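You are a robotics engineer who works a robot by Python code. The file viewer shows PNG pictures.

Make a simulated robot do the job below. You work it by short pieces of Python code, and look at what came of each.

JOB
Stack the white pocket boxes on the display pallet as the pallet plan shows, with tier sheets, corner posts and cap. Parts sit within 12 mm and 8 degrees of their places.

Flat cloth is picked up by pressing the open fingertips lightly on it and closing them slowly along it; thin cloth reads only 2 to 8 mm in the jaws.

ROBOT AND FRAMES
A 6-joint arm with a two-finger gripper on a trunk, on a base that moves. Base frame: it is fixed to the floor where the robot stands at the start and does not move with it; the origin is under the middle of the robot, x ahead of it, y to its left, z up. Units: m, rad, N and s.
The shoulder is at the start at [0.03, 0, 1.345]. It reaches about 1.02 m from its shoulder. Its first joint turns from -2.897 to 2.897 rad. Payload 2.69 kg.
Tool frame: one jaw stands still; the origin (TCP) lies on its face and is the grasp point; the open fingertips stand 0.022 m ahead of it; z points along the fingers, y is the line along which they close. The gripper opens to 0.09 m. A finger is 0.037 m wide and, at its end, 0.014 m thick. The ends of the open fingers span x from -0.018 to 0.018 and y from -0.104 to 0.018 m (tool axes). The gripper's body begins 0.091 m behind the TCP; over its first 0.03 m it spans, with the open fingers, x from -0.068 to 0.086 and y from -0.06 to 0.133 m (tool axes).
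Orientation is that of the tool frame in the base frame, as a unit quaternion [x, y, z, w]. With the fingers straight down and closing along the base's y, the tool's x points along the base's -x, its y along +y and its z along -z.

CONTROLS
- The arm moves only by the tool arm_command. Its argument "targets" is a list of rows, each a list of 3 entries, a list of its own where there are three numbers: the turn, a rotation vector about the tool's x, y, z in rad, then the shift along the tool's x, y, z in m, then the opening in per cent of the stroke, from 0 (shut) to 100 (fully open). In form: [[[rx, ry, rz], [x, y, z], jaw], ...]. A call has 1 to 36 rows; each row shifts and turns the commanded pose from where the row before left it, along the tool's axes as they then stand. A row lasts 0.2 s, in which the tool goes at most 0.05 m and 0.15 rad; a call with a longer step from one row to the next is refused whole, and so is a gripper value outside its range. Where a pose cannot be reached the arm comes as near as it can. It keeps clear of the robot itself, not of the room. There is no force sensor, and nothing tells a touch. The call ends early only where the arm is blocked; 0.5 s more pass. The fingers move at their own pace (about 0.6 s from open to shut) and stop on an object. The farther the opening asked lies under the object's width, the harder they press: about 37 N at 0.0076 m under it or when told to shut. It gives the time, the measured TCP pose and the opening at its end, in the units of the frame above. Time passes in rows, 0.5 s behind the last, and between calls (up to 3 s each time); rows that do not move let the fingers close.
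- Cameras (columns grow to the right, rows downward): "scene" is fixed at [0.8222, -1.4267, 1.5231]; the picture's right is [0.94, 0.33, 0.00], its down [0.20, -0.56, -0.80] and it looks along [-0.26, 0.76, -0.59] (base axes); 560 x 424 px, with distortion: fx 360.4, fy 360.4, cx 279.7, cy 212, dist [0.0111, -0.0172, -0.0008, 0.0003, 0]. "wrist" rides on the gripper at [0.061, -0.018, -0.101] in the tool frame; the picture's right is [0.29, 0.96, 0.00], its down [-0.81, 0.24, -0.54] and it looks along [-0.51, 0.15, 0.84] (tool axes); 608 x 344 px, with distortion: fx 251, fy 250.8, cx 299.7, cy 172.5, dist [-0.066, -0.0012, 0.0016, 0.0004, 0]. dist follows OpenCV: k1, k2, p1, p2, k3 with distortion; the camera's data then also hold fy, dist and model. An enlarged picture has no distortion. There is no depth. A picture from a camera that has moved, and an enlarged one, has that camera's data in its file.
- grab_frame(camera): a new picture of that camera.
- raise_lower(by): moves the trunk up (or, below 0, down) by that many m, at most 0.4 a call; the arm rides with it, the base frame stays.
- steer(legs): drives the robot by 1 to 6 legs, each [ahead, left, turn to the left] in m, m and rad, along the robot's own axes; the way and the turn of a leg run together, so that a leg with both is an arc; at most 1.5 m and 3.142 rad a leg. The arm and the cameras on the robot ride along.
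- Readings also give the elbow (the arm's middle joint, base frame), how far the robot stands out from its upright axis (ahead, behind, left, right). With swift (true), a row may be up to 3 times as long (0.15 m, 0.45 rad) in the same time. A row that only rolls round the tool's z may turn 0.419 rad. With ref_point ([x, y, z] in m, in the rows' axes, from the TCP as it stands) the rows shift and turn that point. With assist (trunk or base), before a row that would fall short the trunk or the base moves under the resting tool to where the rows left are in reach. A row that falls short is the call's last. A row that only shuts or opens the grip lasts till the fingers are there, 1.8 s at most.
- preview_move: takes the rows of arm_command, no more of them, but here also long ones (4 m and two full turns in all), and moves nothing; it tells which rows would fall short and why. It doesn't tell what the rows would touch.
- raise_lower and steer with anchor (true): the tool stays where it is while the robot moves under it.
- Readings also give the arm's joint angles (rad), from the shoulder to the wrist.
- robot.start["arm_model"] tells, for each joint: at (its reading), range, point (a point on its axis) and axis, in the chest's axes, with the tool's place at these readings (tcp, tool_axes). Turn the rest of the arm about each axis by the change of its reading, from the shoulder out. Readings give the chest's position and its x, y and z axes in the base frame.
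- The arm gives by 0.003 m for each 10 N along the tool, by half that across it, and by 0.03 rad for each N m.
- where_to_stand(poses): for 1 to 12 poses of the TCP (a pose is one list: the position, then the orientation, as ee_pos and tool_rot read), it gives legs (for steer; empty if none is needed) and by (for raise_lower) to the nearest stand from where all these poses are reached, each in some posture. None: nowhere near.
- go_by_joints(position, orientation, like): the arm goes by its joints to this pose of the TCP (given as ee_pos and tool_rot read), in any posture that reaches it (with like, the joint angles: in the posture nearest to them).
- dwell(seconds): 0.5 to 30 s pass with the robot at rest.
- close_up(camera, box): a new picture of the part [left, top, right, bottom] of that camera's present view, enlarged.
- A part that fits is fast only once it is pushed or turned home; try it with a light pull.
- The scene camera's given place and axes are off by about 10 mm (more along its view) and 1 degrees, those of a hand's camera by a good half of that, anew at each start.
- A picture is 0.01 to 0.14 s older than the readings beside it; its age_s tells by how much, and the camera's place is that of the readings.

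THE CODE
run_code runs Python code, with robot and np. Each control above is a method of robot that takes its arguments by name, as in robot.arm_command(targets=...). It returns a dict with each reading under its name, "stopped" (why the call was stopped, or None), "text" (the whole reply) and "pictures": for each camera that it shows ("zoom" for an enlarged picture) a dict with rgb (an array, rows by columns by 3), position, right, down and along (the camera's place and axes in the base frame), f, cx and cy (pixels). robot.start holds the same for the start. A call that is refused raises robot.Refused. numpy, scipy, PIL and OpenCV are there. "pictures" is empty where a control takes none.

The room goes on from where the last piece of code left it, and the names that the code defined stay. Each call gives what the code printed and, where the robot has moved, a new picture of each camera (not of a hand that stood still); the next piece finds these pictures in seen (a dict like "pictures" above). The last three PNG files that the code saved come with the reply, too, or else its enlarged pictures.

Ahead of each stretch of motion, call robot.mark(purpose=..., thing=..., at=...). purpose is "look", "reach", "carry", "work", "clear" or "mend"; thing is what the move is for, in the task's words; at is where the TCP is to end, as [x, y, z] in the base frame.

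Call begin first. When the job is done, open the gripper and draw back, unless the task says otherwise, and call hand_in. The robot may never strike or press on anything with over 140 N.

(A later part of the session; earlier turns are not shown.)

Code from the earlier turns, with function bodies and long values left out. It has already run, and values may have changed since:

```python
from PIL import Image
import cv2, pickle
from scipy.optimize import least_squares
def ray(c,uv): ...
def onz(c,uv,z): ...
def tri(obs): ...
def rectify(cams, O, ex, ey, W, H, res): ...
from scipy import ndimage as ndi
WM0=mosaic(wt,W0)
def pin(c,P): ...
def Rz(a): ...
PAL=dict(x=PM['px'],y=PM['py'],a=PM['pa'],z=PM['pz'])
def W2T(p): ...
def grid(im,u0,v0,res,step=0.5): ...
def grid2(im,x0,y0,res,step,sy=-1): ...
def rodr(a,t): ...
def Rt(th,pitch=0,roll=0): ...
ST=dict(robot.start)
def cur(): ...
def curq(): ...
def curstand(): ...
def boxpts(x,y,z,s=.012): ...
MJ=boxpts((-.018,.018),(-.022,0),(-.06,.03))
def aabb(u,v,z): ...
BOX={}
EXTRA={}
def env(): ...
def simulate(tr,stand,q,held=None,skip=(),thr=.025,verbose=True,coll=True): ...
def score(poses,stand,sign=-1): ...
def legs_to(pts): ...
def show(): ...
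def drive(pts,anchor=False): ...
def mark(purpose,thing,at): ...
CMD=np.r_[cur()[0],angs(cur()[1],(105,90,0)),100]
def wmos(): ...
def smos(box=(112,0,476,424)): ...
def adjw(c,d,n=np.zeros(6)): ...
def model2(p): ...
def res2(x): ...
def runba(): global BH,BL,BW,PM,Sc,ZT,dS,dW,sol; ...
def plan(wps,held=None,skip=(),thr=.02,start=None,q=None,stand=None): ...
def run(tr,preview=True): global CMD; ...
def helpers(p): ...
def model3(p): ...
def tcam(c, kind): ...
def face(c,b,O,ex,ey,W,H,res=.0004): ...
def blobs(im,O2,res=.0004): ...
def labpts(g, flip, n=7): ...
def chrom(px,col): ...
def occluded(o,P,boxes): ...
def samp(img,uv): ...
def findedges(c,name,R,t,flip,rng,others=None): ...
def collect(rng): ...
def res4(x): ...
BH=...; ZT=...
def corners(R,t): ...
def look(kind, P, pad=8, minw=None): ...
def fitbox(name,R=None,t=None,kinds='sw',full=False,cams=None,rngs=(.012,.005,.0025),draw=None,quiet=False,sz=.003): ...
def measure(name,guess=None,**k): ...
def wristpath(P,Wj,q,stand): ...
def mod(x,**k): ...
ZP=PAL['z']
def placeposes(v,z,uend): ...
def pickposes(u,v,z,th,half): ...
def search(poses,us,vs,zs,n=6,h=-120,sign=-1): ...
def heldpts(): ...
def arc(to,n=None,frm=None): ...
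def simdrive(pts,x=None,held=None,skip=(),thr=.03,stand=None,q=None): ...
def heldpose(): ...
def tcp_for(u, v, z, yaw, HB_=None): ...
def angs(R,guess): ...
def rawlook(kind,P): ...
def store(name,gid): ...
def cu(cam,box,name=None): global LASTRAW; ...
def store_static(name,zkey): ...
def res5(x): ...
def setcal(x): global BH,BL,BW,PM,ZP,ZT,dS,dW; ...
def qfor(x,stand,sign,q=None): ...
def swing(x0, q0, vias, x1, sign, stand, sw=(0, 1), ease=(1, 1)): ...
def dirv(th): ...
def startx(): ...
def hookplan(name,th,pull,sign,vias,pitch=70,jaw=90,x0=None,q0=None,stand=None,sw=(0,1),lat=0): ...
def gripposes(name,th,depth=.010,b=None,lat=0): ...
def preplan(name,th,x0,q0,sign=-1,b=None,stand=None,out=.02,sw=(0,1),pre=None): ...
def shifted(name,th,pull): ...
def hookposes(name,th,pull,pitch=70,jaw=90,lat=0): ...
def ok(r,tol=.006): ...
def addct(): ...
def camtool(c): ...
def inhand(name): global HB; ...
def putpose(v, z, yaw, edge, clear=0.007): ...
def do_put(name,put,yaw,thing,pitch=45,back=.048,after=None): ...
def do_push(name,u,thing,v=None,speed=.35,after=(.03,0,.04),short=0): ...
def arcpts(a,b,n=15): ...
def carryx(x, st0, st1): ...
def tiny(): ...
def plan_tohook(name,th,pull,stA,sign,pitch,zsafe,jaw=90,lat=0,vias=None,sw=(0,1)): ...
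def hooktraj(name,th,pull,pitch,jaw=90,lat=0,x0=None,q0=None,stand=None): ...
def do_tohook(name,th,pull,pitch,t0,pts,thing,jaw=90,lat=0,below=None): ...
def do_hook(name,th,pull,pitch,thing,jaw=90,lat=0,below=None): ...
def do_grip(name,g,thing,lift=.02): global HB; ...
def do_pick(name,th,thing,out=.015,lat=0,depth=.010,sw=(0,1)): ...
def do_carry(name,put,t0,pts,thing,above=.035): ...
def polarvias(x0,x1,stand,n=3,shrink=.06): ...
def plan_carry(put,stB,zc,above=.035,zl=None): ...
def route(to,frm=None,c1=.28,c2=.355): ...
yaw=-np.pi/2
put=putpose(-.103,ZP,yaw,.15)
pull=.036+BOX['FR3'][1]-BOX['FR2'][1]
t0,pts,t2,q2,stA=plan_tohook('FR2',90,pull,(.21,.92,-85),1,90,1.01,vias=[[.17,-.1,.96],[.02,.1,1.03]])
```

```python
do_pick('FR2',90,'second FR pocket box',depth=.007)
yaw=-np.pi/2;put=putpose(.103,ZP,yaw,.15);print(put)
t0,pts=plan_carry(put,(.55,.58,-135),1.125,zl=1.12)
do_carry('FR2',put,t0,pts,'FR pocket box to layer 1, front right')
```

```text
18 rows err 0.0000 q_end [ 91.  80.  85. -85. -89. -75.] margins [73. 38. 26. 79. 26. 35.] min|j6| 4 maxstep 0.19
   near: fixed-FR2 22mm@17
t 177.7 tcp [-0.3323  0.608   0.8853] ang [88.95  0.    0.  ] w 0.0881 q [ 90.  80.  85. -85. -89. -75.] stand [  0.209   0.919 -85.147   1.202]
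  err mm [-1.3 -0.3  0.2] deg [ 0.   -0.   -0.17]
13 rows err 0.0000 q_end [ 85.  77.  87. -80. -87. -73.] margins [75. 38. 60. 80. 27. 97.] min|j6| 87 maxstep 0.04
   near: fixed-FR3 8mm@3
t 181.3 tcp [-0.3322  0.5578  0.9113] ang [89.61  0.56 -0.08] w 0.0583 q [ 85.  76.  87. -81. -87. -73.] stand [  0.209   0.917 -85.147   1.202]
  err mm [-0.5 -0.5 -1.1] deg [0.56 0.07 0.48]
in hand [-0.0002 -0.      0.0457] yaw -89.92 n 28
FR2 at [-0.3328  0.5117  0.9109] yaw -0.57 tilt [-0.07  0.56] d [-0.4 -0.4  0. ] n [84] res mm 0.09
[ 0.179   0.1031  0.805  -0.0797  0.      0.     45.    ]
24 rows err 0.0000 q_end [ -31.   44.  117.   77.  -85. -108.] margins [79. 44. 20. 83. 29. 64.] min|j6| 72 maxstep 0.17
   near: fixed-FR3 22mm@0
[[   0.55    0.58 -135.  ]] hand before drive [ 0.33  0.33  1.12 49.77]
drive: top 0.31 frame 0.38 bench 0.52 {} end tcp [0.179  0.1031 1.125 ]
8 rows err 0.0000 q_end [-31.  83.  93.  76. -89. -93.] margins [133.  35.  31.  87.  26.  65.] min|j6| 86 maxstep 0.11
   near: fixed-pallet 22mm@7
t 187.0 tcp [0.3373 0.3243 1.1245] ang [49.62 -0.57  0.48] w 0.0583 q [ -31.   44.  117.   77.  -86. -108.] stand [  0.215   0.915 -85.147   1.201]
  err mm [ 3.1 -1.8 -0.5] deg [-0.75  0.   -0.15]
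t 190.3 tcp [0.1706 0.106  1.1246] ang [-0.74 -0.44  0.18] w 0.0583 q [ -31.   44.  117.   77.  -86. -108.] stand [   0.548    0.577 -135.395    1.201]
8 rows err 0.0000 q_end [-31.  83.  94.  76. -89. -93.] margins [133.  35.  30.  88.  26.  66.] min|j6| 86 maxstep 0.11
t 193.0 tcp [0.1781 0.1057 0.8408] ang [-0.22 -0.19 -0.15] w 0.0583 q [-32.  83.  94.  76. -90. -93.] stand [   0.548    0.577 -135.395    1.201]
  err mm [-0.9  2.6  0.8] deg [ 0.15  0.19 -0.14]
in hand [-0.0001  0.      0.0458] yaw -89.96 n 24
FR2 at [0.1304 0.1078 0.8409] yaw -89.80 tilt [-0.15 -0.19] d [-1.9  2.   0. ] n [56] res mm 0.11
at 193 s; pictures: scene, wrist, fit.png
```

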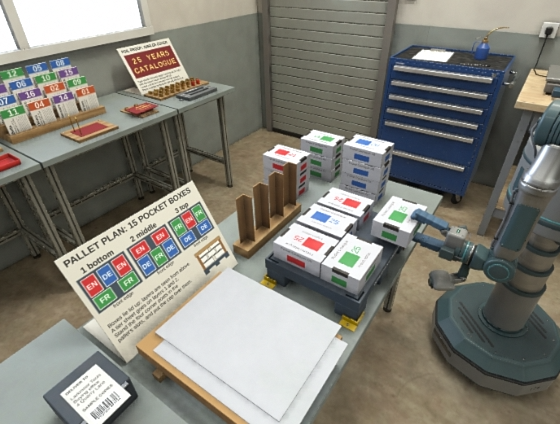

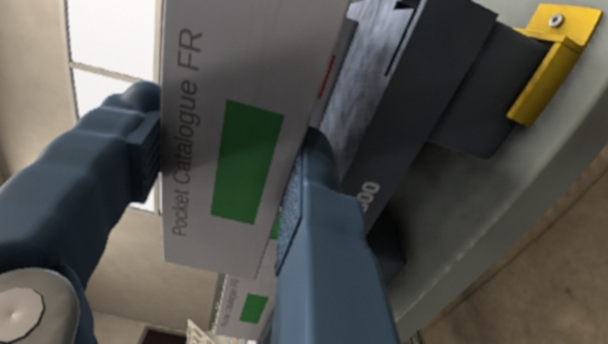

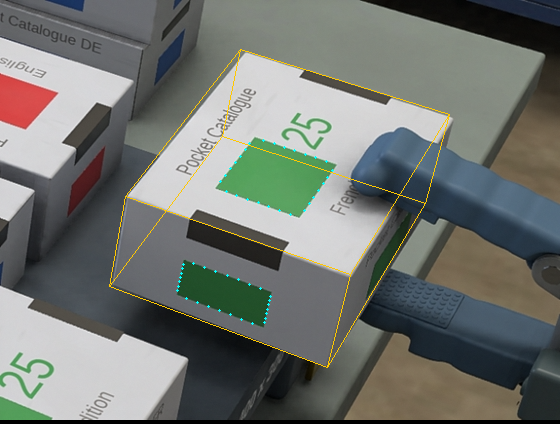

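```python
do_put('FR2',mod(put,du=.001,dv=-.002),yaw,'FR pocket box onto the pallet deck',pitch=0,back=.046)
assert abs(BOX['FR2'][1]-.103)<.005 and abs(np.cos(BOX['FR2'][3]))<.03
do_push('FR2',.0800,'FR pocket box: push it to layer 1, front right',v=.103,speed=.25,after=(.04,0,.03))
measure('EN2',kinds='s');measure('DE1',kinds='s')
def topview(kind,u0,u1,v0,v1,z,res,step=.02,n=2):
    cs=[]
    for a in range(n):
        for b_ in range(n):
            uu=[u0+(u1-u0)*(a+k)/n for k in(0,1)];vv=[v0+(v1-v0)*(b_+k)/n for k in(0,1)];c=look(kind,[[u,v,z] for u in uu for v in vv],pad=3,minw=60)
            if c is not None:cs.append(c)
    im=rectify(cs,np.array([u0,v1,z]),np.array([1.,0,0]),np.array([0,-1.,0]),u1-u0,v1-v0,res)
    return grid2(im,u0,v1,res,step) if step else im
Image.fromarray(topview('s',-.3,.22,-.64,-.18,.781,.0005,.05)).save('top.png')
```

```text
13 rows err 0.0000 q_end [-37.  83.  95.  82. -90. -92.] margins [127.  29.  52.  82.  25.  79.] min|j6| 89 maxstep 0.06
   near: fixed-pallet 7mm@2
t 196.3 tcp [0.2257 0.1012 0.8368] ang [ 0.01 -0.1   0.53] w 0.081 q [-38.  83.  95.  82. -90. -92.] stand [   0.548    0.577 -135.395    1.201]
  err mm [1.2 0.1 0.1] deg [-0.53  0.1   0.01]
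FR2 at [0.1324 0.1029 0.8047] yaw -89.40 tilt [-0.  0.] d [-1.8  1.8  0. ] n [53] res mm 0.12
10 rows err 0.0000 q_end [-34.  79.  98.  78. -89. -93.] margins [128.  34.  49.  83.  25.  78.] min|j6| 89 maxstep 0.07
t 198.8 tcp [0.1959 0.1014 0.8679] ang [ 0.01  0.26 -0.21] w 0.081 q [-34.  79.  98.  78. -89. -93.] stand [   0.548    0.578 -135.452    1.201]
  err mm [-0.6 -1.6  1.2] deg [ 0.21 -0.26  0.01]
FR2 at [0.0781 0.1027 0.8047] yaw -89.14 tilt [-0.  0.] d [-1.9 -0.3 -0. ] n [45] res mm 0.10
EN2 at [-0.0558  0.1257  0.8047] yaw 179.89 tilt [ 0. -0.] d [-0.1 -0.1  0. ] n [28] res mm 0.04
DE1 at [-0.0587  0.0034  0.8047] yaw -0.04 tilt [-0.  0.] d [-0.1  0.1  0. ] n [31] res mm 0.03
at 199 s; pictures: scene, wrist, fit.png, top.png
```

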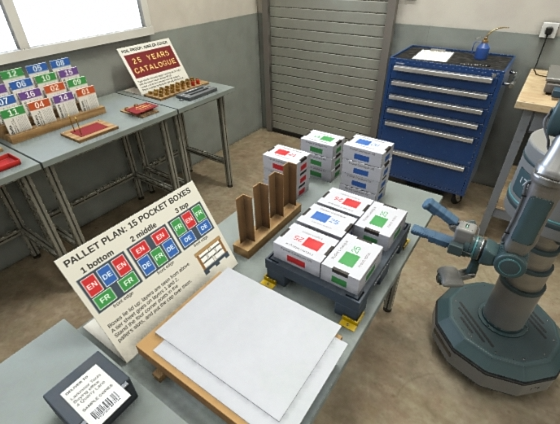

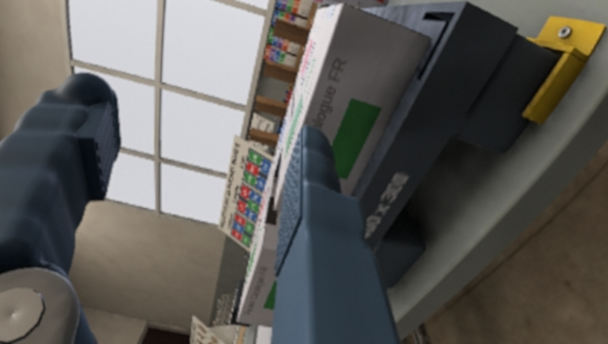

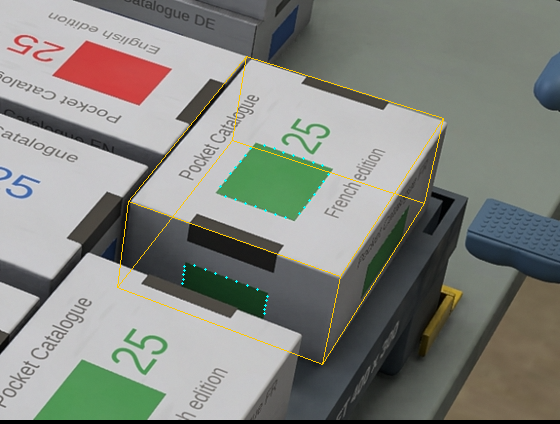

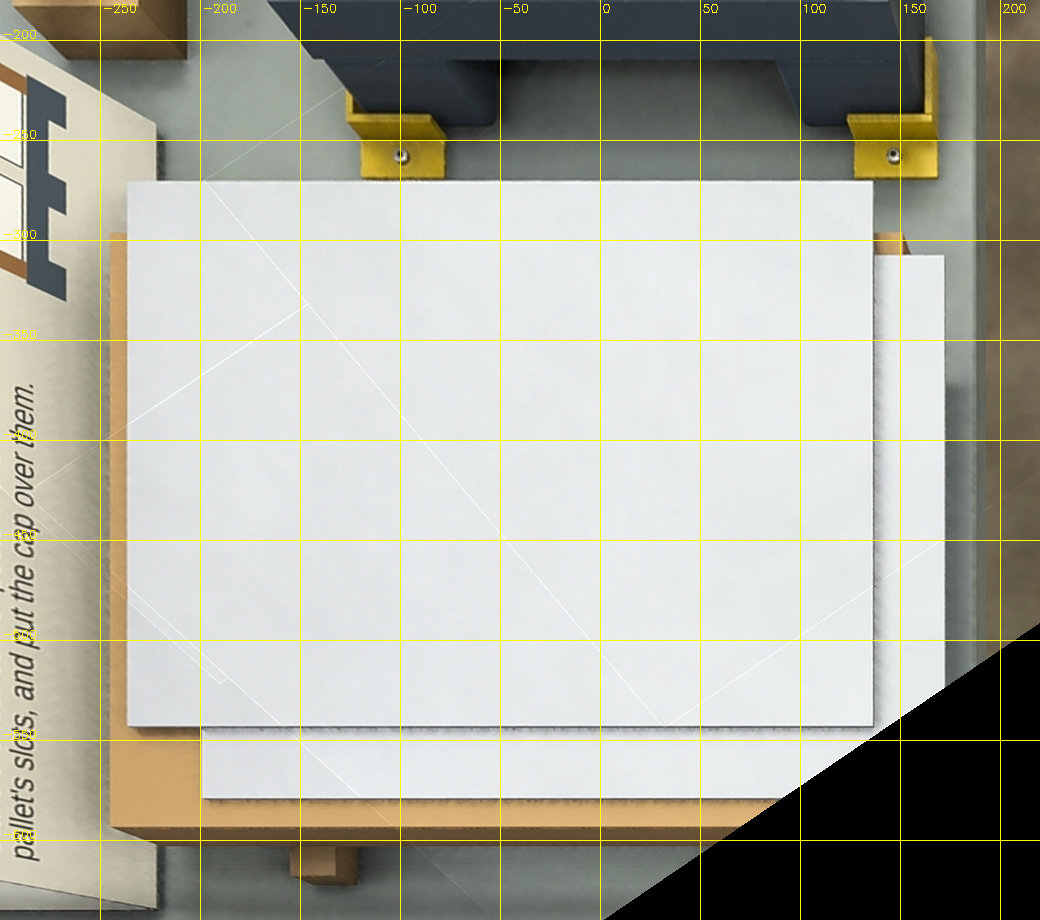

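```python
cw=tcam(seen['wrist'],'w');cs=tcam(seen['scene'],'s')
ims=[rectify(c,np.array([-.2,.8,0]),np.array([1.,0,0]),np.array([0,-1.,0]),2.0,2.2,.005) for c in([tcam(WM0,'w'),cs],[cw])]
Image.fromarray(np.hstack([grid(i,-.2,.8,.005) for i in ims])).save('floor.png')
for ro in(0,180):
    poses=[[.19,-.276,.78,0,0,ro],[.12,-.276,.78,0,0,ro],[.12,-.276,.9,0,0,ro],[.16,-.165,.9,-90,0,ro],[.16,-.165,.864,-90,0,ro],[.16,-.22,.864,-90,0,ro],[.22,0,.86,0,0,ro],[.158,0,.86,0,0,ro]]
    o=search(poses,np.arange(.5,1,.05),np.arange(-.7,.3,.05),[1.2],n=60,h=-150);print(ro,[(a,float(b),float(c)) for a,b,c,_ in o[:8]],[(a,float(b),float(c)) for a,b,c,_ in o if c>-.35][:6])
```

```text
0 [(23, 0.85, -0.45), (22, 0.85, -0.4), (22, 0.85, -0.5), (22, 0.8, -0.5), (22, 0.75, -0.55), (21, 0.7, -0.6), (21, 0.65, -0.6), (21, 0.6, -0.6)] [(17, 0.85, -0.3), (12, 0.85, -0.25), (11, 0.8, -0.2), (11, 0.8, -0.3), (10, 0.8, -0.25), (8, 0.8, -0.15)]
180 [(23, 0.85, -0.45), (22, 0.85, -0.4), (22, 0.85, -0.5), (22, 0.8, -0.5), (22, 0.75, -0.55), (21, 0.7, -0.6), (21, 0.65, -0.6), (21, 0.6, -0.6)] [(17, 0.85, -0.3), (12, 0.85, -0.25), (11, 0.8, -0.2), (11, 0.8, -0.3), (10, 0.8, -0.25), (8, 0.8, -0.15)]
at 199 s; pictures: floor.png
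```

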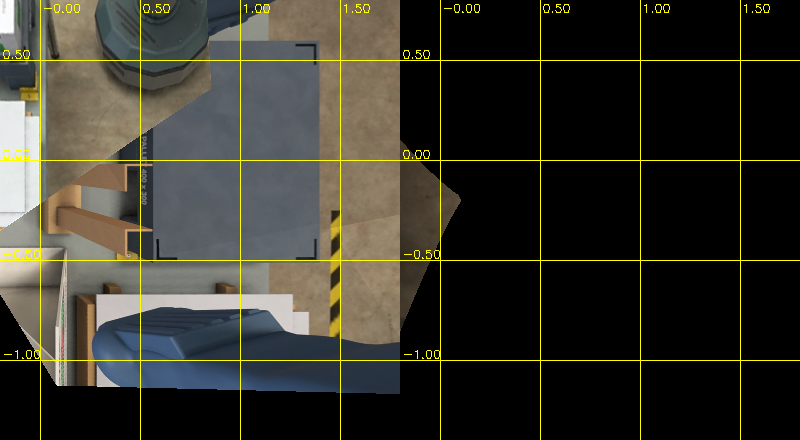

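```python
stC=(.83,-.38,-205,curstand()[3]);xa=np.array([.27,-.276,.868,0,0,0,0]);xb=carryx(xa,stC,curstand());print(xb)
tr=plan([(mod(CMD,du=.05,jaw=50),1,.4),(xb,1,.3)]);q0=simulate(tr,curstand(),curq(),verbose=False,coll=False)[0][-1]
pts=route(stC[:3]);print(pts);simdrive(pts,x=xb,q=q0,thr=.04)
print(score([xa],stC));tiny()
```

```text
[ 0.2548  0.0892  0.868  69.5476  0.      0.      0.    ]
12 rows err 0.0000 q_end [  -7.   80.  121.  -19. -110.  -96.] margins [125.  37.  26.  83.   3.  76.] min|j6| 89 maxstep 0.26
[(0.83, -0.38, -205)]
drive: top 0.44 frame 0.52 bench 0.91 {} end tcp [ 0.27  -0.276  0.868]
(np.float64(5.056901771086885), array([[  -7.,   80.,  121.,  -19., -110.,  -97.]]))
at 199 s; pictures: none, as the robot has not moved
```

```python
stC=(.86,-.42,-218,curstand()[3]);xa=np.array([.215,-.276,.86,0,0,0,0]);xb=carryx(xa,stC,curstand());print(xb,score([xa],stC))
tr=plan([(xb,.8,.3,2.4)]);o=simulate(tr,curstand(),curq(),verbose=False,coll=False);q0=o[0][-1]
pts=route(stC[:3]);simdrive(pts,x=xb,q=q0,thr=.04)
assert np.degrees(o[2]).min()>7 and not simulate(tr,curstand(),curq(),verbose=False,thr=.015)[4]
mark('reach','top tier sheet',[.12,-.276,.78]);r=run(tr);ok(r);r=drive(pts)
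z=cu('wrist',[170,60,450,300]);addct();cj=camtool(z)
ims=[grid2(rectify([cj],np.array([xx,-.07,.04]),np.array([0,1.,0]),np.array([0,0,-1.]),.1,.12,.0002),-.07,.04,.0002,.01) for xx in(.017,)]
p,R=cur();cs=look('s',[p+R@np.array(a) for a in[(0,-.06,.03),(0,.03,.03),(0,-.06,-.09),(0,.03,-.09)]],minw=60)
Image.fromarray(ims[0]).save('jaw.png');Image.fromarray(cs['rgb']).save('jaw2.png');Image.fromarray(z['rgb']).save('jaw3.png')
```

```text
[ 0.3215 -0.0433  0.86   82.5476  0.      0.      0.    ] (np.float64(18.847094882782272), array([[-19.,  80., 107., -19., -96., -92.]]))
14 rows err 0.0000 q_end [-20.  80. 107. -19. -96. -92.] margins [129.  38.  35.  88.  15.  80.] min|j6| 89 maxstep 0.16
drive: top 0.45 frame 0.53 bench 0.91 {} end tcp [ 0.215 -0.276  0.86 ]
t 201.9 tcp [ 0.3211 -0.0411  0.8597] ang [82.62  0.1   0.06] w 0.0 q [-20.  79. 107. -18. -96. -92.] stand [   0.546    0.578 -135.395    1.201]
  err mm [-0.5  2.2 -0.3] deg [ 0.09 -0.08  0.07]
t 207.6 tcp [ 0.2025 -0.2575  0.8586] ang [358.62   0.16  -0.08] w 0.0 q [-20.  79. 107. -18. -96. -92.] stand [  0.844  -0.418 140.427   1.201]
at 208 s; pictures: scene, wrist, jaw.png, jaw2.png, jaw3.png
```

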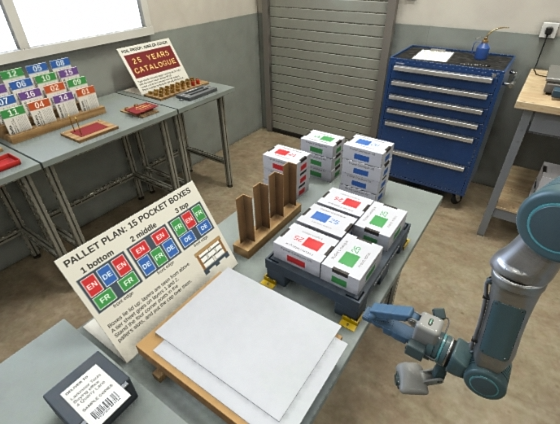

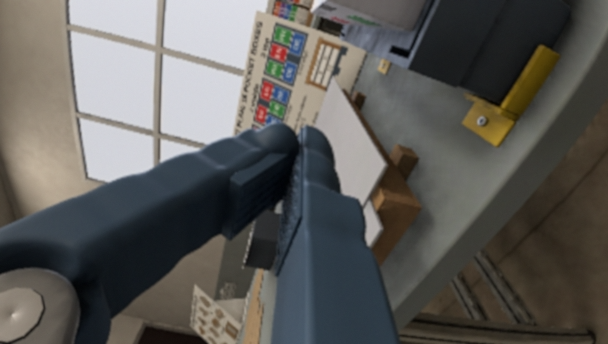

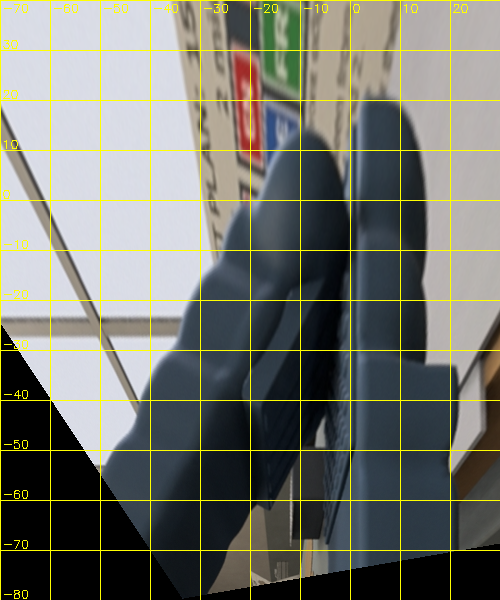

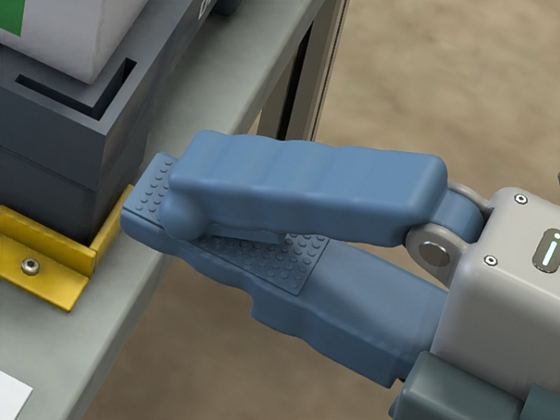

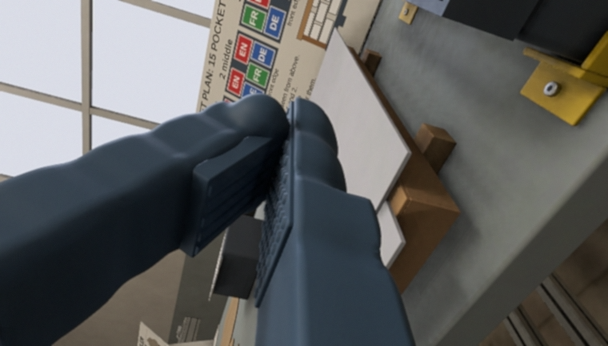

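```python
def curstand():
    c=W2T(ST['chest position']);h=np.degrees(ST['robot x, y, heading'][2]-PAL['a']);return (c[0],c[1],(h+290)%360-290,c[2])
CMD[3]-=360
P=[[.136,-.271,.78],[.172,-.3075,.777],[.152,-.297,.775],[.152,-.297,.735],[.06,-.271,.78]]
cw=look('w',P,pad=12,minw=80);addct();cs=look('s',P,pad=4,minw=50)
def up2(c,name,k=2): Image.fromarray(c['rgb']).resize((c['rgb'].shape[1]*k,c['rgb'].shape[0]*k),Image.BICUBIC).save(name)
up2(cw,'a.png');up2(cs,'b.png');print(pin(cw,P)*2,pin(cs,P)*2)
```

```text
[[529.1767 258.1231]
 [503.9723 595.6791]
 [510.8995 457.4979]
 [738.9292 515.207 ]
 [421.2129  74.4335]] [[768.0211 355.9056]
 [896.7536 719.3019]
 [785.7338 587.6499]
 [758.9788 779.5809]
 [248.94    86.3727]]
at 208 s; pictures: a.png, b.png
```

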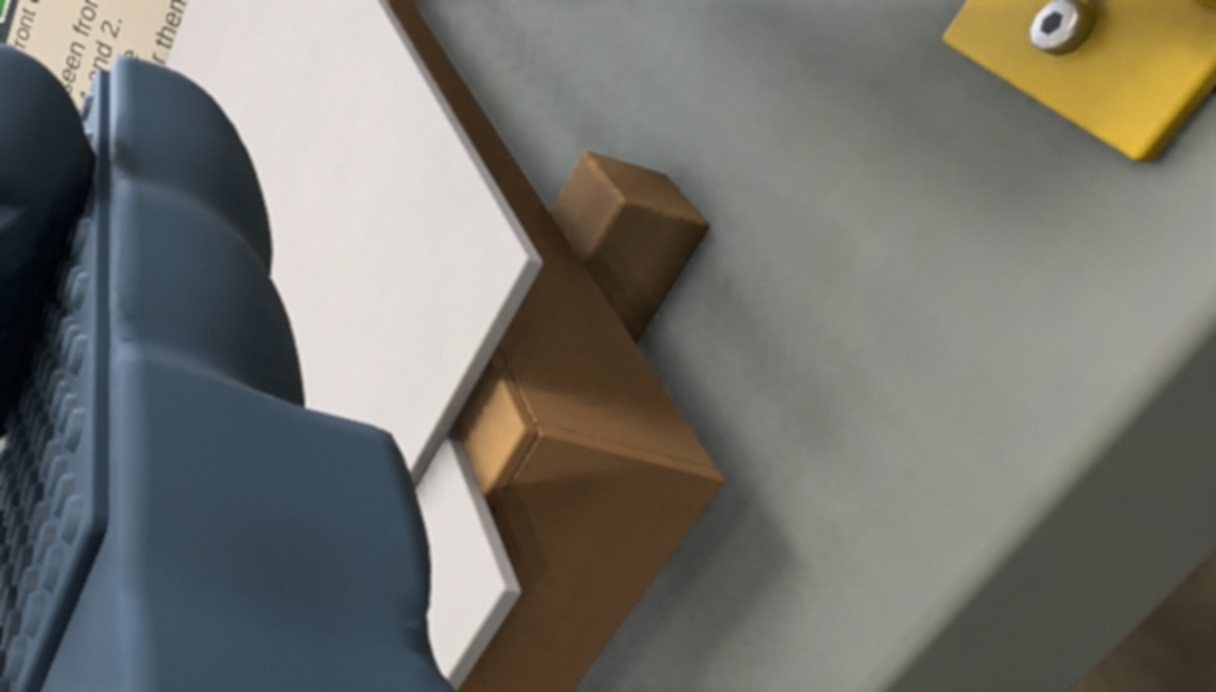

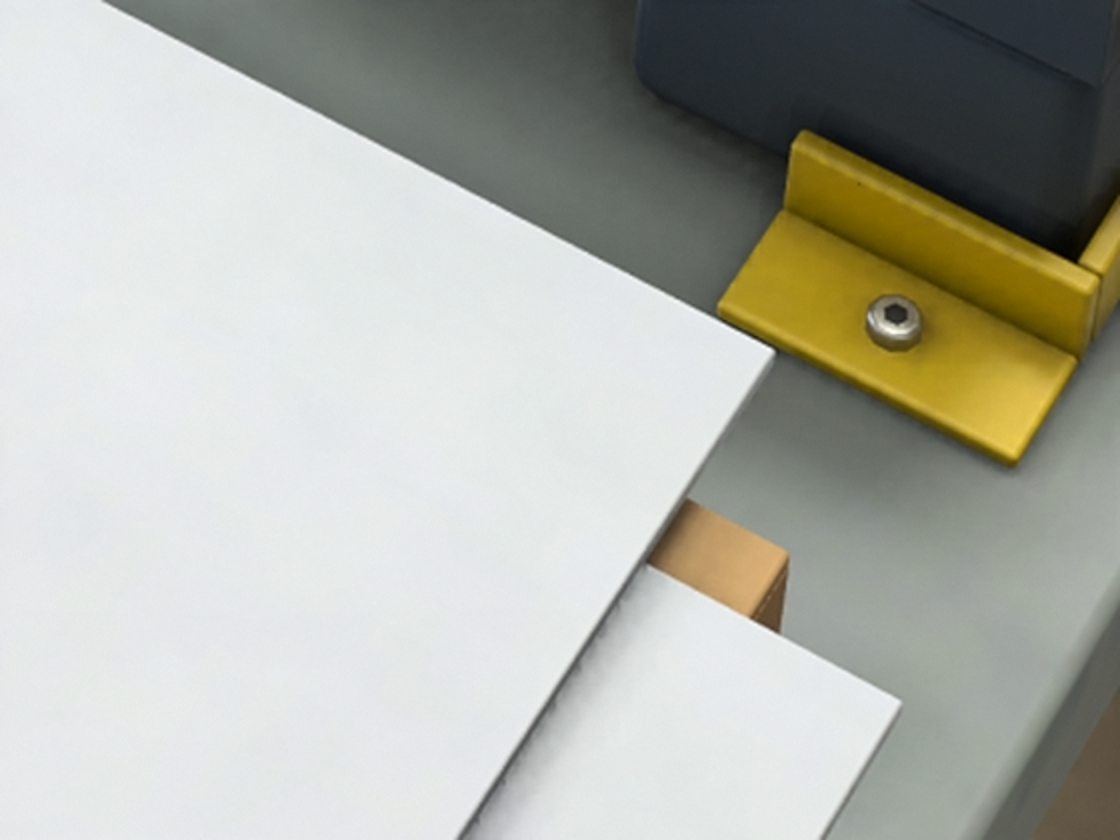

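```python
h=lambda x,y:((x+.5)/2-.5,(y+.5)/2-.5)
print('sheet1 top',tri([(cw,h(532,260)),(cs,h(774,350))]));print('sheet2 top',tri([(cw,h(510,589)),(cs,h(901,703))]));print('cap top',tri([(cw,h(528,425)),(cs,h(789,553))]))
print('screw',tri([(cw,h(1052,24)),(cs,h(895,315))]))
def vert(c,uv,P):
    o,v=ray(c,uv);t=((P-o)[:2]@v[:2])/(v[:2]@v[:2]);return o+t*v
P1_=tri([(cw,h(532,260)),(cs,h(774,350))])[0];P3=tri([(cw,h(528,425)),(cs,h(789,553))])[0]
print('sheet bottom',vert(cw,h(543,263),P1_),'cap bottom',vert(cw,h(723,478),P3));print('batten',onz(cw,h(709,225),ZT),onz(cw,h(667,174),ZT),vert(cw,h(626,201),onz(cw,h(709,225),ZT)))
def fitrect(c0,yaw,L,W,z,cams=None,rng=.006,sides=(0,1,2,3),free=False,draw=None,kind='s',pol=1,span=.42,quiet=False):
    # bright rectangle in the plane z: outline fit; sides: +x,+y,-x,-y of the rectangle
    x=np.array([c0[0],c0[1],yaw,L,W]);x0=x.copy();N=[(1,0),(0,1),(-1,0),(0,-1)];obs=[]
    def pt(x,s,t):
        n=np.array(N[s]);l=np.array([-n[1],n[0]]);return Rz(x[2])[:2,:2]@((n+2*t*l)*x[3:]/2)+x[:2]
    if cams is None:
        cams=[look(kind,[[*(Rz(yaw)[:2,:2]@(np.array([a*f,b*g_])*[L/2,W/2])+c0[:2]),z] for f in(0,1) for g_ in(0,1)],pad=6) for a in(-1,1) for b in(-1,1)];cams=[c for c in cams if c is not None]
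    for rg in(rng,.002):
        obs=[]
        for s in sides:
            n=Rz(x[2])[:2,:2]@np.array(N[s]);l=np.array([-n[1],n[0]])
            for t in np.linspace(-span,span,25):
                p=pt(x,s,t);ss=np.arange(-rg-.002,rg+.00201,.0002);best=None
                for c in cams:
                    uv=np.stack([pin(c,np.c_[p+k*l+ss[:,None]*n,np.full(len(ss),z)]) for k in(-.0015,0,.0015)])
                    if uv.min()<3 or uv[...,0].max()>c['rgb'].shape[1]-4 or uv[...,1].max()>c['rgb'].shape[0]-4:continue
                    lum=samp(c['rgb'],uv).mean(0);lum=lum.min(1) if pol==1 else lum[:,0]-lum[:,2];g=-ndi.gaussian_filter1d(lum,2,order=1);g[:8]=0;g[-8:]=0
                    pk=[i for i in range(1,len(g)-1) if g[i]>=g[i-1] and g[i]>g[i+1] and g[i]>max(.8,.45*g.max())]
                    if pk:i=pk[0];best=(s,p+n*(ss[i]+.0002*.5*(g[i-1]-g[i+1])/(g[i-1]-2*g[i]+g[i+1])));break
                if best:obs.append(best)
        sig=np.array([.05,.05,.2]+([.02,.02] if free else[1e-5,1e-5]))
        f=lambda x:np.r_[[((Rz(x[2])[:2,:2].T@(p-x[:2]))@N[s]-x[3+s%2]/2)/.0004 for s,p in obs],(x-x0)/sig]
        so=least_squares(f,x,loss='cauchy',x_scale=sig);x=so.x
    r=so.fun[:-5]*.4
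    if not quiet:print('rect centre',x[:2],'yaw %.2f'%np.degrees(x[2]),'size',x[3:],'inliers',[int(sum(abs(e)<.8 for (s,_),e in zip(obs,r) if s==k)) for k in range(4)],'offs',[round(float(np.median([e for (s,_),e in zip(obs,r) if s==k] or [0])),1) for k in range(4)])
    if draw:
        res=.0007;hw=np.abs(Rz(x[2])[:2,:2])@x[3:]/2+.03;im=rectify(cams,np.array([x[0]-hw[0],x[1]+hw[1],z]),np.array([1.,0,0]),np.array([0,-1.,0]),2*hw[0],2*hw[1],res)
        for (s,p),e in zip(obs,r):cv2.circle(im,(int((p[0]-x[0]+hw[0])/res),int((x[1]+hw[1]-p[1])/res)),2,(0,200,0) if abs(e)<.8 else(255,0,0),-1)
        Image.fromarray(im).save(draw)
    return x
xs=fitrect([-.05,-.407],0,.372,.272,P1_[2],free=True,draw='fit.png')
```

```text
sheet1 top (array([ 0.1366, -0.2705,  0.7803]), [0.0004971994307845994, 0.0004971994307846312])
sheet2 top (array([ 0.1718, -0.3056,  0.7772]), [0.0004683843191171156, 0.00046838431911712245])
cap top (array([ 0.1498, -0.2917,  0.7742]), [5.7488901319929854e-05, 5.7488901319894516e-05])
screw (array([ 0.1326, -0.2161,  0.7254]), [0.00028100268050784455, 0.00028100268050776275])
sheet bottom [ 0.1367 -0.2708  0.7781] cap bottom [ 0.1501 -0.2921  0.74  ]
batten [ 0.0833 -0.2764  0.7209] [ 0.061  -0.2761  0.7209] [ 0.0833 -0.2765  0.7393]
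rect centre [-0.0505 -0.4061] yaw 0.01 size [0.373  0.2727] inliers [25, 25, 25, 25] offs [-0.0, -0.0, 0.0, -0.0]
at 208 s; pictures: fit.png
```

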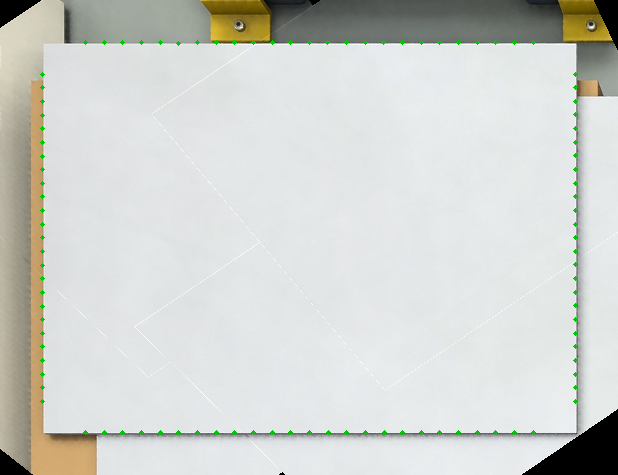

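```python
SL,SW_,STH=.372,.272,.003
SHEET={'sheet1':[-.0505,-.4061,.7774,0.],'sheet2':[-.0142,-.4416,.7744,0.]}
def sheetenv():
    for k in list(EXTRA):
        if k.startswith('sheet'):del EXTRA[k]
    for k,b in SHEET.items():EXTRA[k]=(np.array([b[0],b[1],b[2]+STH/2]),np.array([SL,SW_,STH])/2,b[3])
EXTRA['cap']=aabb((-.25,.15),(-.592,-.2917),(.74,.7744));EXTRA['batten']=aabb((.061,.083),(-.61,-.276),(ZT,.74));sheetenv()
def mjaw(jaw):
    a=np.radians(-24+56*jaw/100);pv=np.array([0,-.044,-.085]);return MJ@rodr([1,0,0],a).T+pv
MJ=boxpts((-.018,.018),(-.02,.004),(0,.104))
print(mjaw(0).min(0),mjaw(0).max(0),mjaw(100).min(0),mjaw(100).max(0))
g=np.array([.122,-.2712,.7774,0,0,0,25]);pre=mod(g,u=.185,dz=-.006)
tr=plan([(pre,.7,.2)],thr=.015)
mark('reach','top tier sheet',g);r=run(tr);ok(r)
P=[[.136,-.2702,.7803],[.15,-.2917,.7744],[.172,-.3056,.7774]]
cw=look('w',P+[cur()[0]],pad=20,minw=80);addct();cs=look('s',P+[cur()[0]],pad=8,minw=50)
for c in(cw,cs):
    c['rgb']=c['rgb'].copy()
    for q in pin(c,P):cv2.circle(c['rgb'],tuple(q.round().astype(int)),3,(255,0,0),1)
    p,R=cur()
    for q in pin(c,np.array([[.0165,0,.022],[-.0165,0,.022]])@R.T+p):cv2.circle(c['rgb'],tuple(q.round().astype(int)),3,(0,255,0),1)
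Image.fromarray(np.hstack([cv2.copyMakeBorder(c['rgb'],0,424-c['rgb'].shape[0],0,0,0) for c in(cw,cs)])).save('fit.png')
```

```text
[-0.018  -0.0623 -0.0866] [0.018  0.002  0.0181] [-0.018  -0.1161 -0.0956] [ 0.018  -0.0406  0.0053]
5 rows err 0.0000 q_end [-21.  92.  92. -18. -94. -91.] margins [143.  26.  42. 145.  19.  80.] min|j6| 94 maxstep 0.09
   near: fixed-cap 13mm@4
t 209.6 tcp [ 0.1873 -0.2729  0.7725] ang [ 0.01  0.03 -0.18] w 0.0225 q [-22.  92.  92. -18. -94. -91.] stand [   0.845   -0.418 -219.573    1.203]
  err mm [ 2.3 -1.7  1.1] deg [ 0.18 -0.03  0.01]
at 210 s; pictures: scene, wrist, fit.png
```

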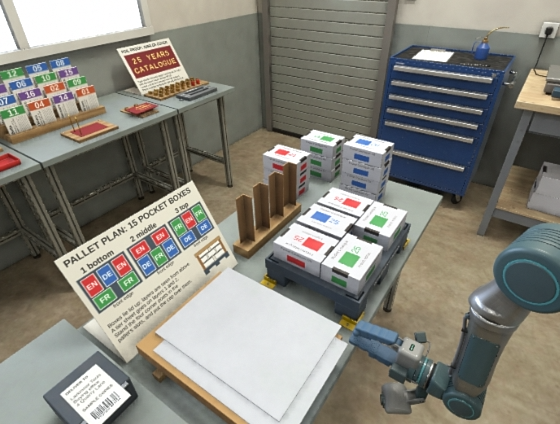

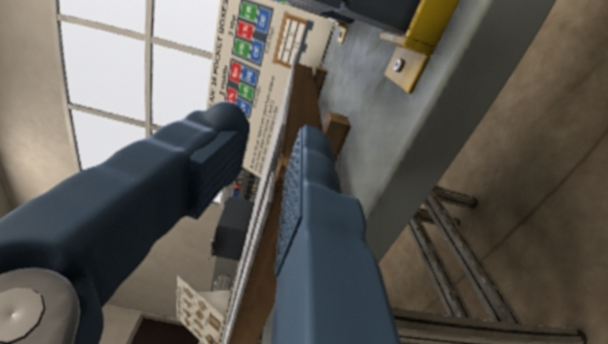

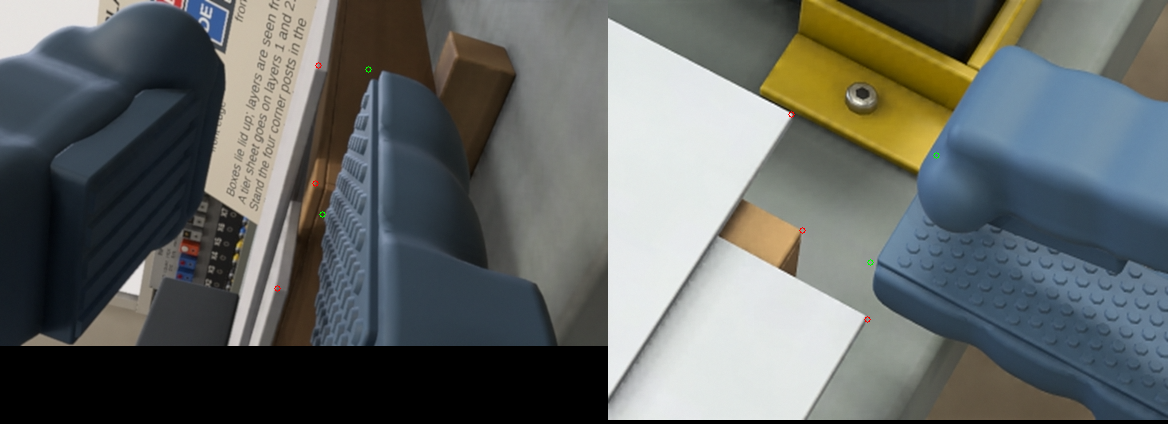

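```python
tr=plan([(mod(g,u=.176,dz=-.005),.25,.1),(mod(g,dz=-.005),.3,.15),(mod(g,jaw=20),1,.1,.3),(mod(g,jaw=0),1,.05,.4),(mod(g,jaw=0),1,.1,.6),(mod(g,dz=.025,jaw=0),.3,.2)],thr=.005,skip=['sheet1'])
r=run(tr);ok(r)
z1=cur()[0][2]+STH
xs=fitrect([-.05,-.406],0,SL,SW_,z1,free=True,draw='fit.png',rng=.008)
```

```text
15 rows err 0.0000 q_end [-24.  89.  86. -16. -85. -88.] margins [140.  25.  56. 146.  22.  81.] min|j6| 85 maxstep 0.04
   near: fixed-cap 2mm@5, moving-cap 3mm@9
t 213.9 tcp [ 0.1203 -0.2693  0.802 ] ang [0.19 0.36 0.07] w 0.0029 q [-24.  88.  86. -16. -85. -89.] stand [   0.845   -0.418 -219.573    1.202]
  err mm [-1.7  1.9 -0.4] deg [-0.07 -0.36  0.19]
rect centre [-0.0481 -0.4072] yaw 0.12 size [0.3709 0.2719] inliers [25, 25, 25, 25] offs [0.0, 0.0, -0.0, 0.0]
at 214 s; pictures: scene, wrist, fit.png
```

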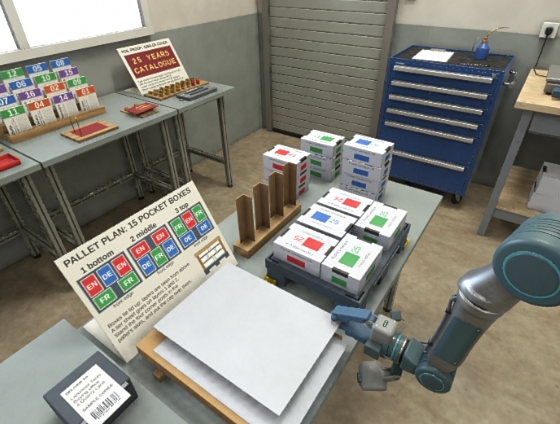

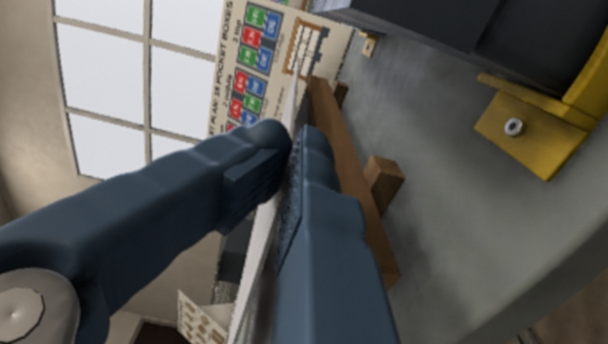

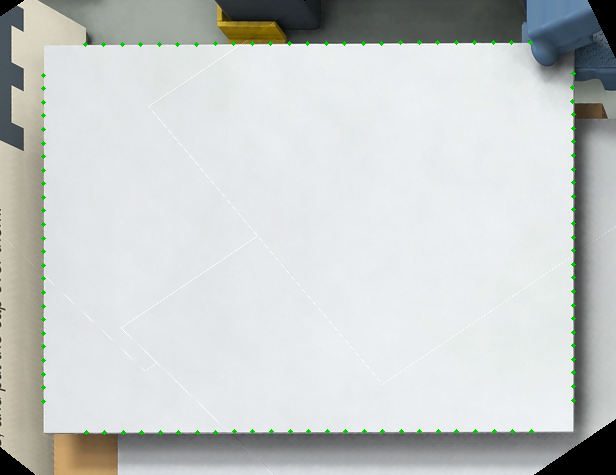

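```python
p,R=cur();Rl=Rt(angs(R,CMD[3:6])[0]);HS=(Rl.T@Rz(0),Rl.T@(np.array([-.0505,-.4061,p[2]])-p));print(HS[1])
def sheetpts(): return boxpts((-SL/2,SL/2),(-SW_/2,SW_/2),(-.004,STH),.025)@HS[0].T+HS[1]
del SHEET['sheet1'];sheetenv();Z1=ZP+BH
pz,Rg=tcp_for(.085,0,Z1,-np.pi/2,HS);th=angs(Rg,(-90,0,0))[0];put=np.r_[pz,th,0,0,0];print(put)
tr=plan([(mod(CMD,du=.02,z=.90),.7,.6),([.21,-.225,.905,-40,0,0,0],.8,.6),(mod(put,z=Z1+.025),.8,.3)],held=sheetpts(),thr=.025)
_=plan([(put,.3,.1),(mod(put,du=.045,dz=-.005,jaw=25),.5,.3),([.30,-.08,Z1+.0,-45,0,0,25],1,.5),([.262,0,Z1+.005,0,0,0,25],1,.3),([.158,0,Z1+.005,0,0,0,25],.3,.2)],start=tr[-1],q=simulate(tr,curstand(),curq(),verbose=False,coll=False)[0][-1],thr=.015)
```

```text
[-0.1363  0.      0.1713]
[  0.2218  -0.1708   0.8618 -89.8128   0.       0.       0.    ]
16 rows err 0.0000 q_end [ -40.   83.   72.   91.  -90. -114.] margins [123.  31.  38.  73.  23.  58.] min|j6| 85 maxstep 0.19
   near: block-sheet2 11mm@15, fixed-cap 19mm@0, held-FR1 21mm@15, held-FR2 21mm@15, held-EN1 21mm@15, held-DE1 21mm@15, held-EN2 21mm@15, fixed-sheet2 23mm@0, block-table 24mm@0
24 rows err 0.0000 q_end [  4.  85.  73. -46. -74. -74.] margins [124.  32.  38.  73.  17.  58.] min|j6| 74 maxstep 0.26
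   near: block-table 6mm@2, fixed-FR1 7mm@23, fixed-FR2 8mm@23, block-sheet2 11mm@0
at 214 s; pictures: none, as the robot has not moved
```

```python
mark('carry','tier sheet onto layer 1',put);r=run(tr);ok(r)
p,R=cur();c0=R@HS[1]+p;print('expected',c0)
xs=fitrect(c0,-np.pi/2,SL,SW_,c0[2]+STH,free=True,draw='fit.png',rng=.008)
```

```text
t 217.6 tcp [ 0.2245 -0.1709  0.8856] ang [-89.9   0.2   0.3] w 0.0029 q [ -41.   83.   73.   91.  -90. -114.] stand [   0.843   -0.419 -219.573    1.202]
  err mm [ 2.6 -0.1 -1.2] deg [-0.2   0.3  -0.09]
expected [0.0879 0.0002 0.8857]
rect centre [ 0.0878 -0.0019] yaw -90.11 size [0.3692 0.2726] inliers [24, 23, 25, 23] offs [-0.0, 0.0, -0.0, 0.0]
at 218 s; pictures: scene, wrist, fit.png
```

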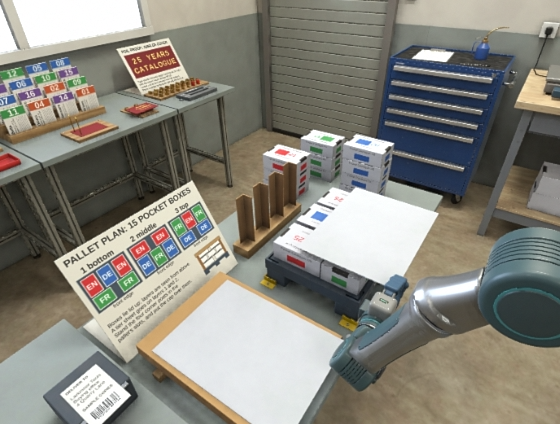

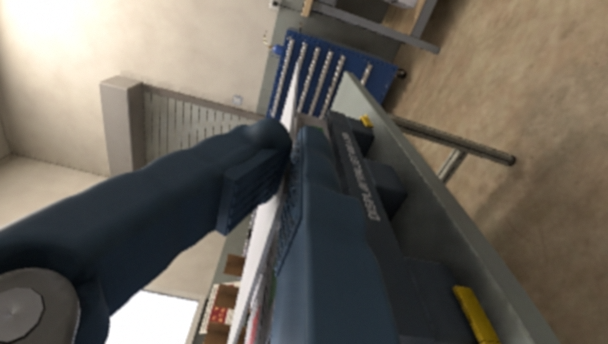

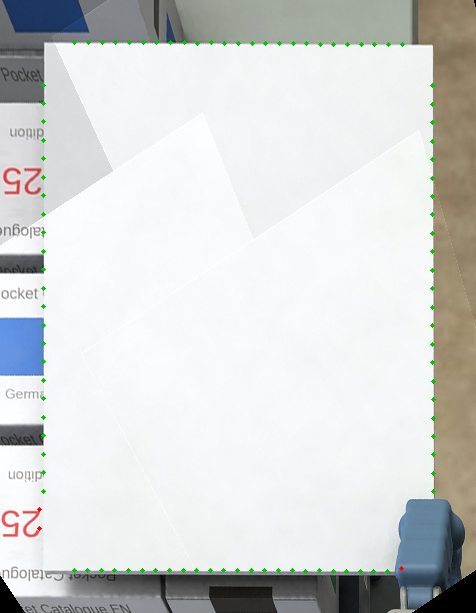

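```python
put=mod(put,dz=.0005,th=-89.85,u=.2228)
tr=plan([(put,.25,.1),(put,1,.05,.3),(mod(put,jaw=25),1,.05,.5),(mod(put,dz=-.003,jaw=25),1,.1,.3),(mod(put,du=.05,dz=-.003,jaw=25),.5,.3),([.285,-.09,Z1+.005,-45,0,0,25],.8,.5),([.259,0,Z1+.0055,0,0,0,25],.8,.3)],thr=.012)
EXTRA['sheet1']=(np.array([.087,0,Z1+.0015]),np.array([SW_,SL,STH])/2,0);print(simulate(tr[10:],curstand(),qfor(tr[9],curstand(),-1),thr=.015)[1])
r=run(tr);ok(r)
xs=fitrect([.087,0],-np.pi/2,SL,SW_,Z1+STH,free=True,draw='fit.png',rng=.008)
cw=look('w',[cur()[0]+[-.03,0,0]],minw=150);addct();Image.fromarray(cw['rgb']).save('a.png')
```

```text
23 rows err 0.0000 q_end [ 12.  81.  88. -52. -83. -81.] margins [124.  31.  38.  73.  18.  58.] min|j6| 83 maxstep 0.25
   near: block-table 4mm@7, block-sheet2 12mm@2
13 rows err 0.0000 q_end [ 12.  81.  88. -52. -83. -81.] margins [124.  35.  38.  77.  18.  68.] min|j6| 83 maxstep 0.25
   near: fixed-sheet1 14mm@12
6.711148798433406e-06
t 223.8 tcp [ 0.2601 -0.0006  0.8668] ang [-0.28  0.11 -0.02] w 0.0224 q [ 11.  80.  89. -50. -84. -82.] stand [   0.845   -0.414 -219.573    1.202]
  err mm [ 1.1 -0.6 -0.5] deg [ 0.01 -0.11 -0.28]
rect centre [0.0857 0.0007] yaw -89.94 size [0.3732 0.2727] inliers [25, 25, 25, 19] offs [0.0, -0.0, 0.0, 0.0]
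at 224 s; pictures: scene, wrist, fit.png, a.png
```

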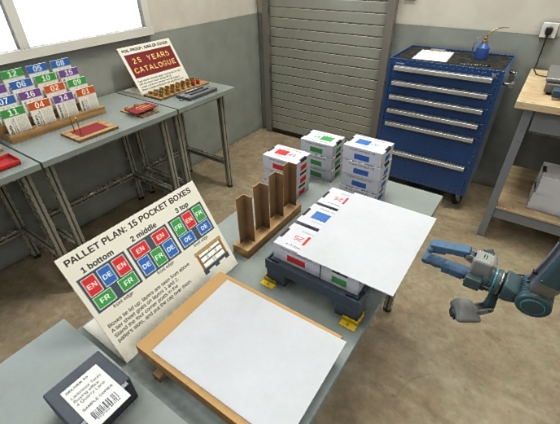

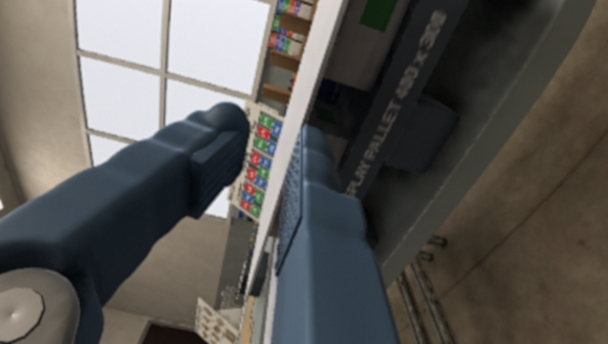

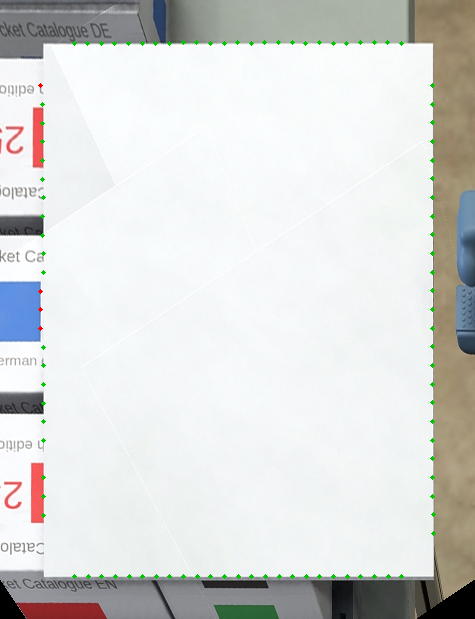

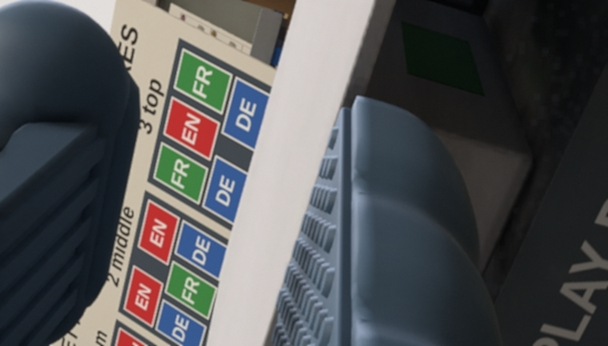

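```python
e=np.array([.136+.0215+.018,.0005,Z1+.0052,0,0,0,25])
tr=plan([(e,.22,.1)],thr=.005,skip=['sheet1'])
mark('work','tier sheet: push it square onto layer 1',mod(e,du=-.018));r=run(tr);ok(r)
xs=fitrect([.018,0],-np.pi/2,SL,SW_,Z1+STH,free=True,draw='fit.png',rng=.008)
```

```text
10 rows err 0.0000 q_end [  5.  84.  76. -46. -76. -76.] margins [153.  34.  58. 113.  32.  90.] min|j6| 76 maxstep 0.03
t 226.1 tcp [ 0.1738 -0.0004  0.8678] ang [-0.28 -0.14 -0.21] w 0.0224 q [  5.  83.  77. -45. -76. -76.] stand [   0.845   -0.414 -219.573    1.202]
  err mm [-1.7 -0.9  0.8] deg [ 0.21  0.14 -0.28]
rect centre [0.0162 0.0015] yaw -90.05 size [0.3735 0.2729] inliers [25, 21, 25, 8] offs [0.0, 0.1, 0.0, 0.1]
at 226 s; pictures: scene, wrist, fit.png
```

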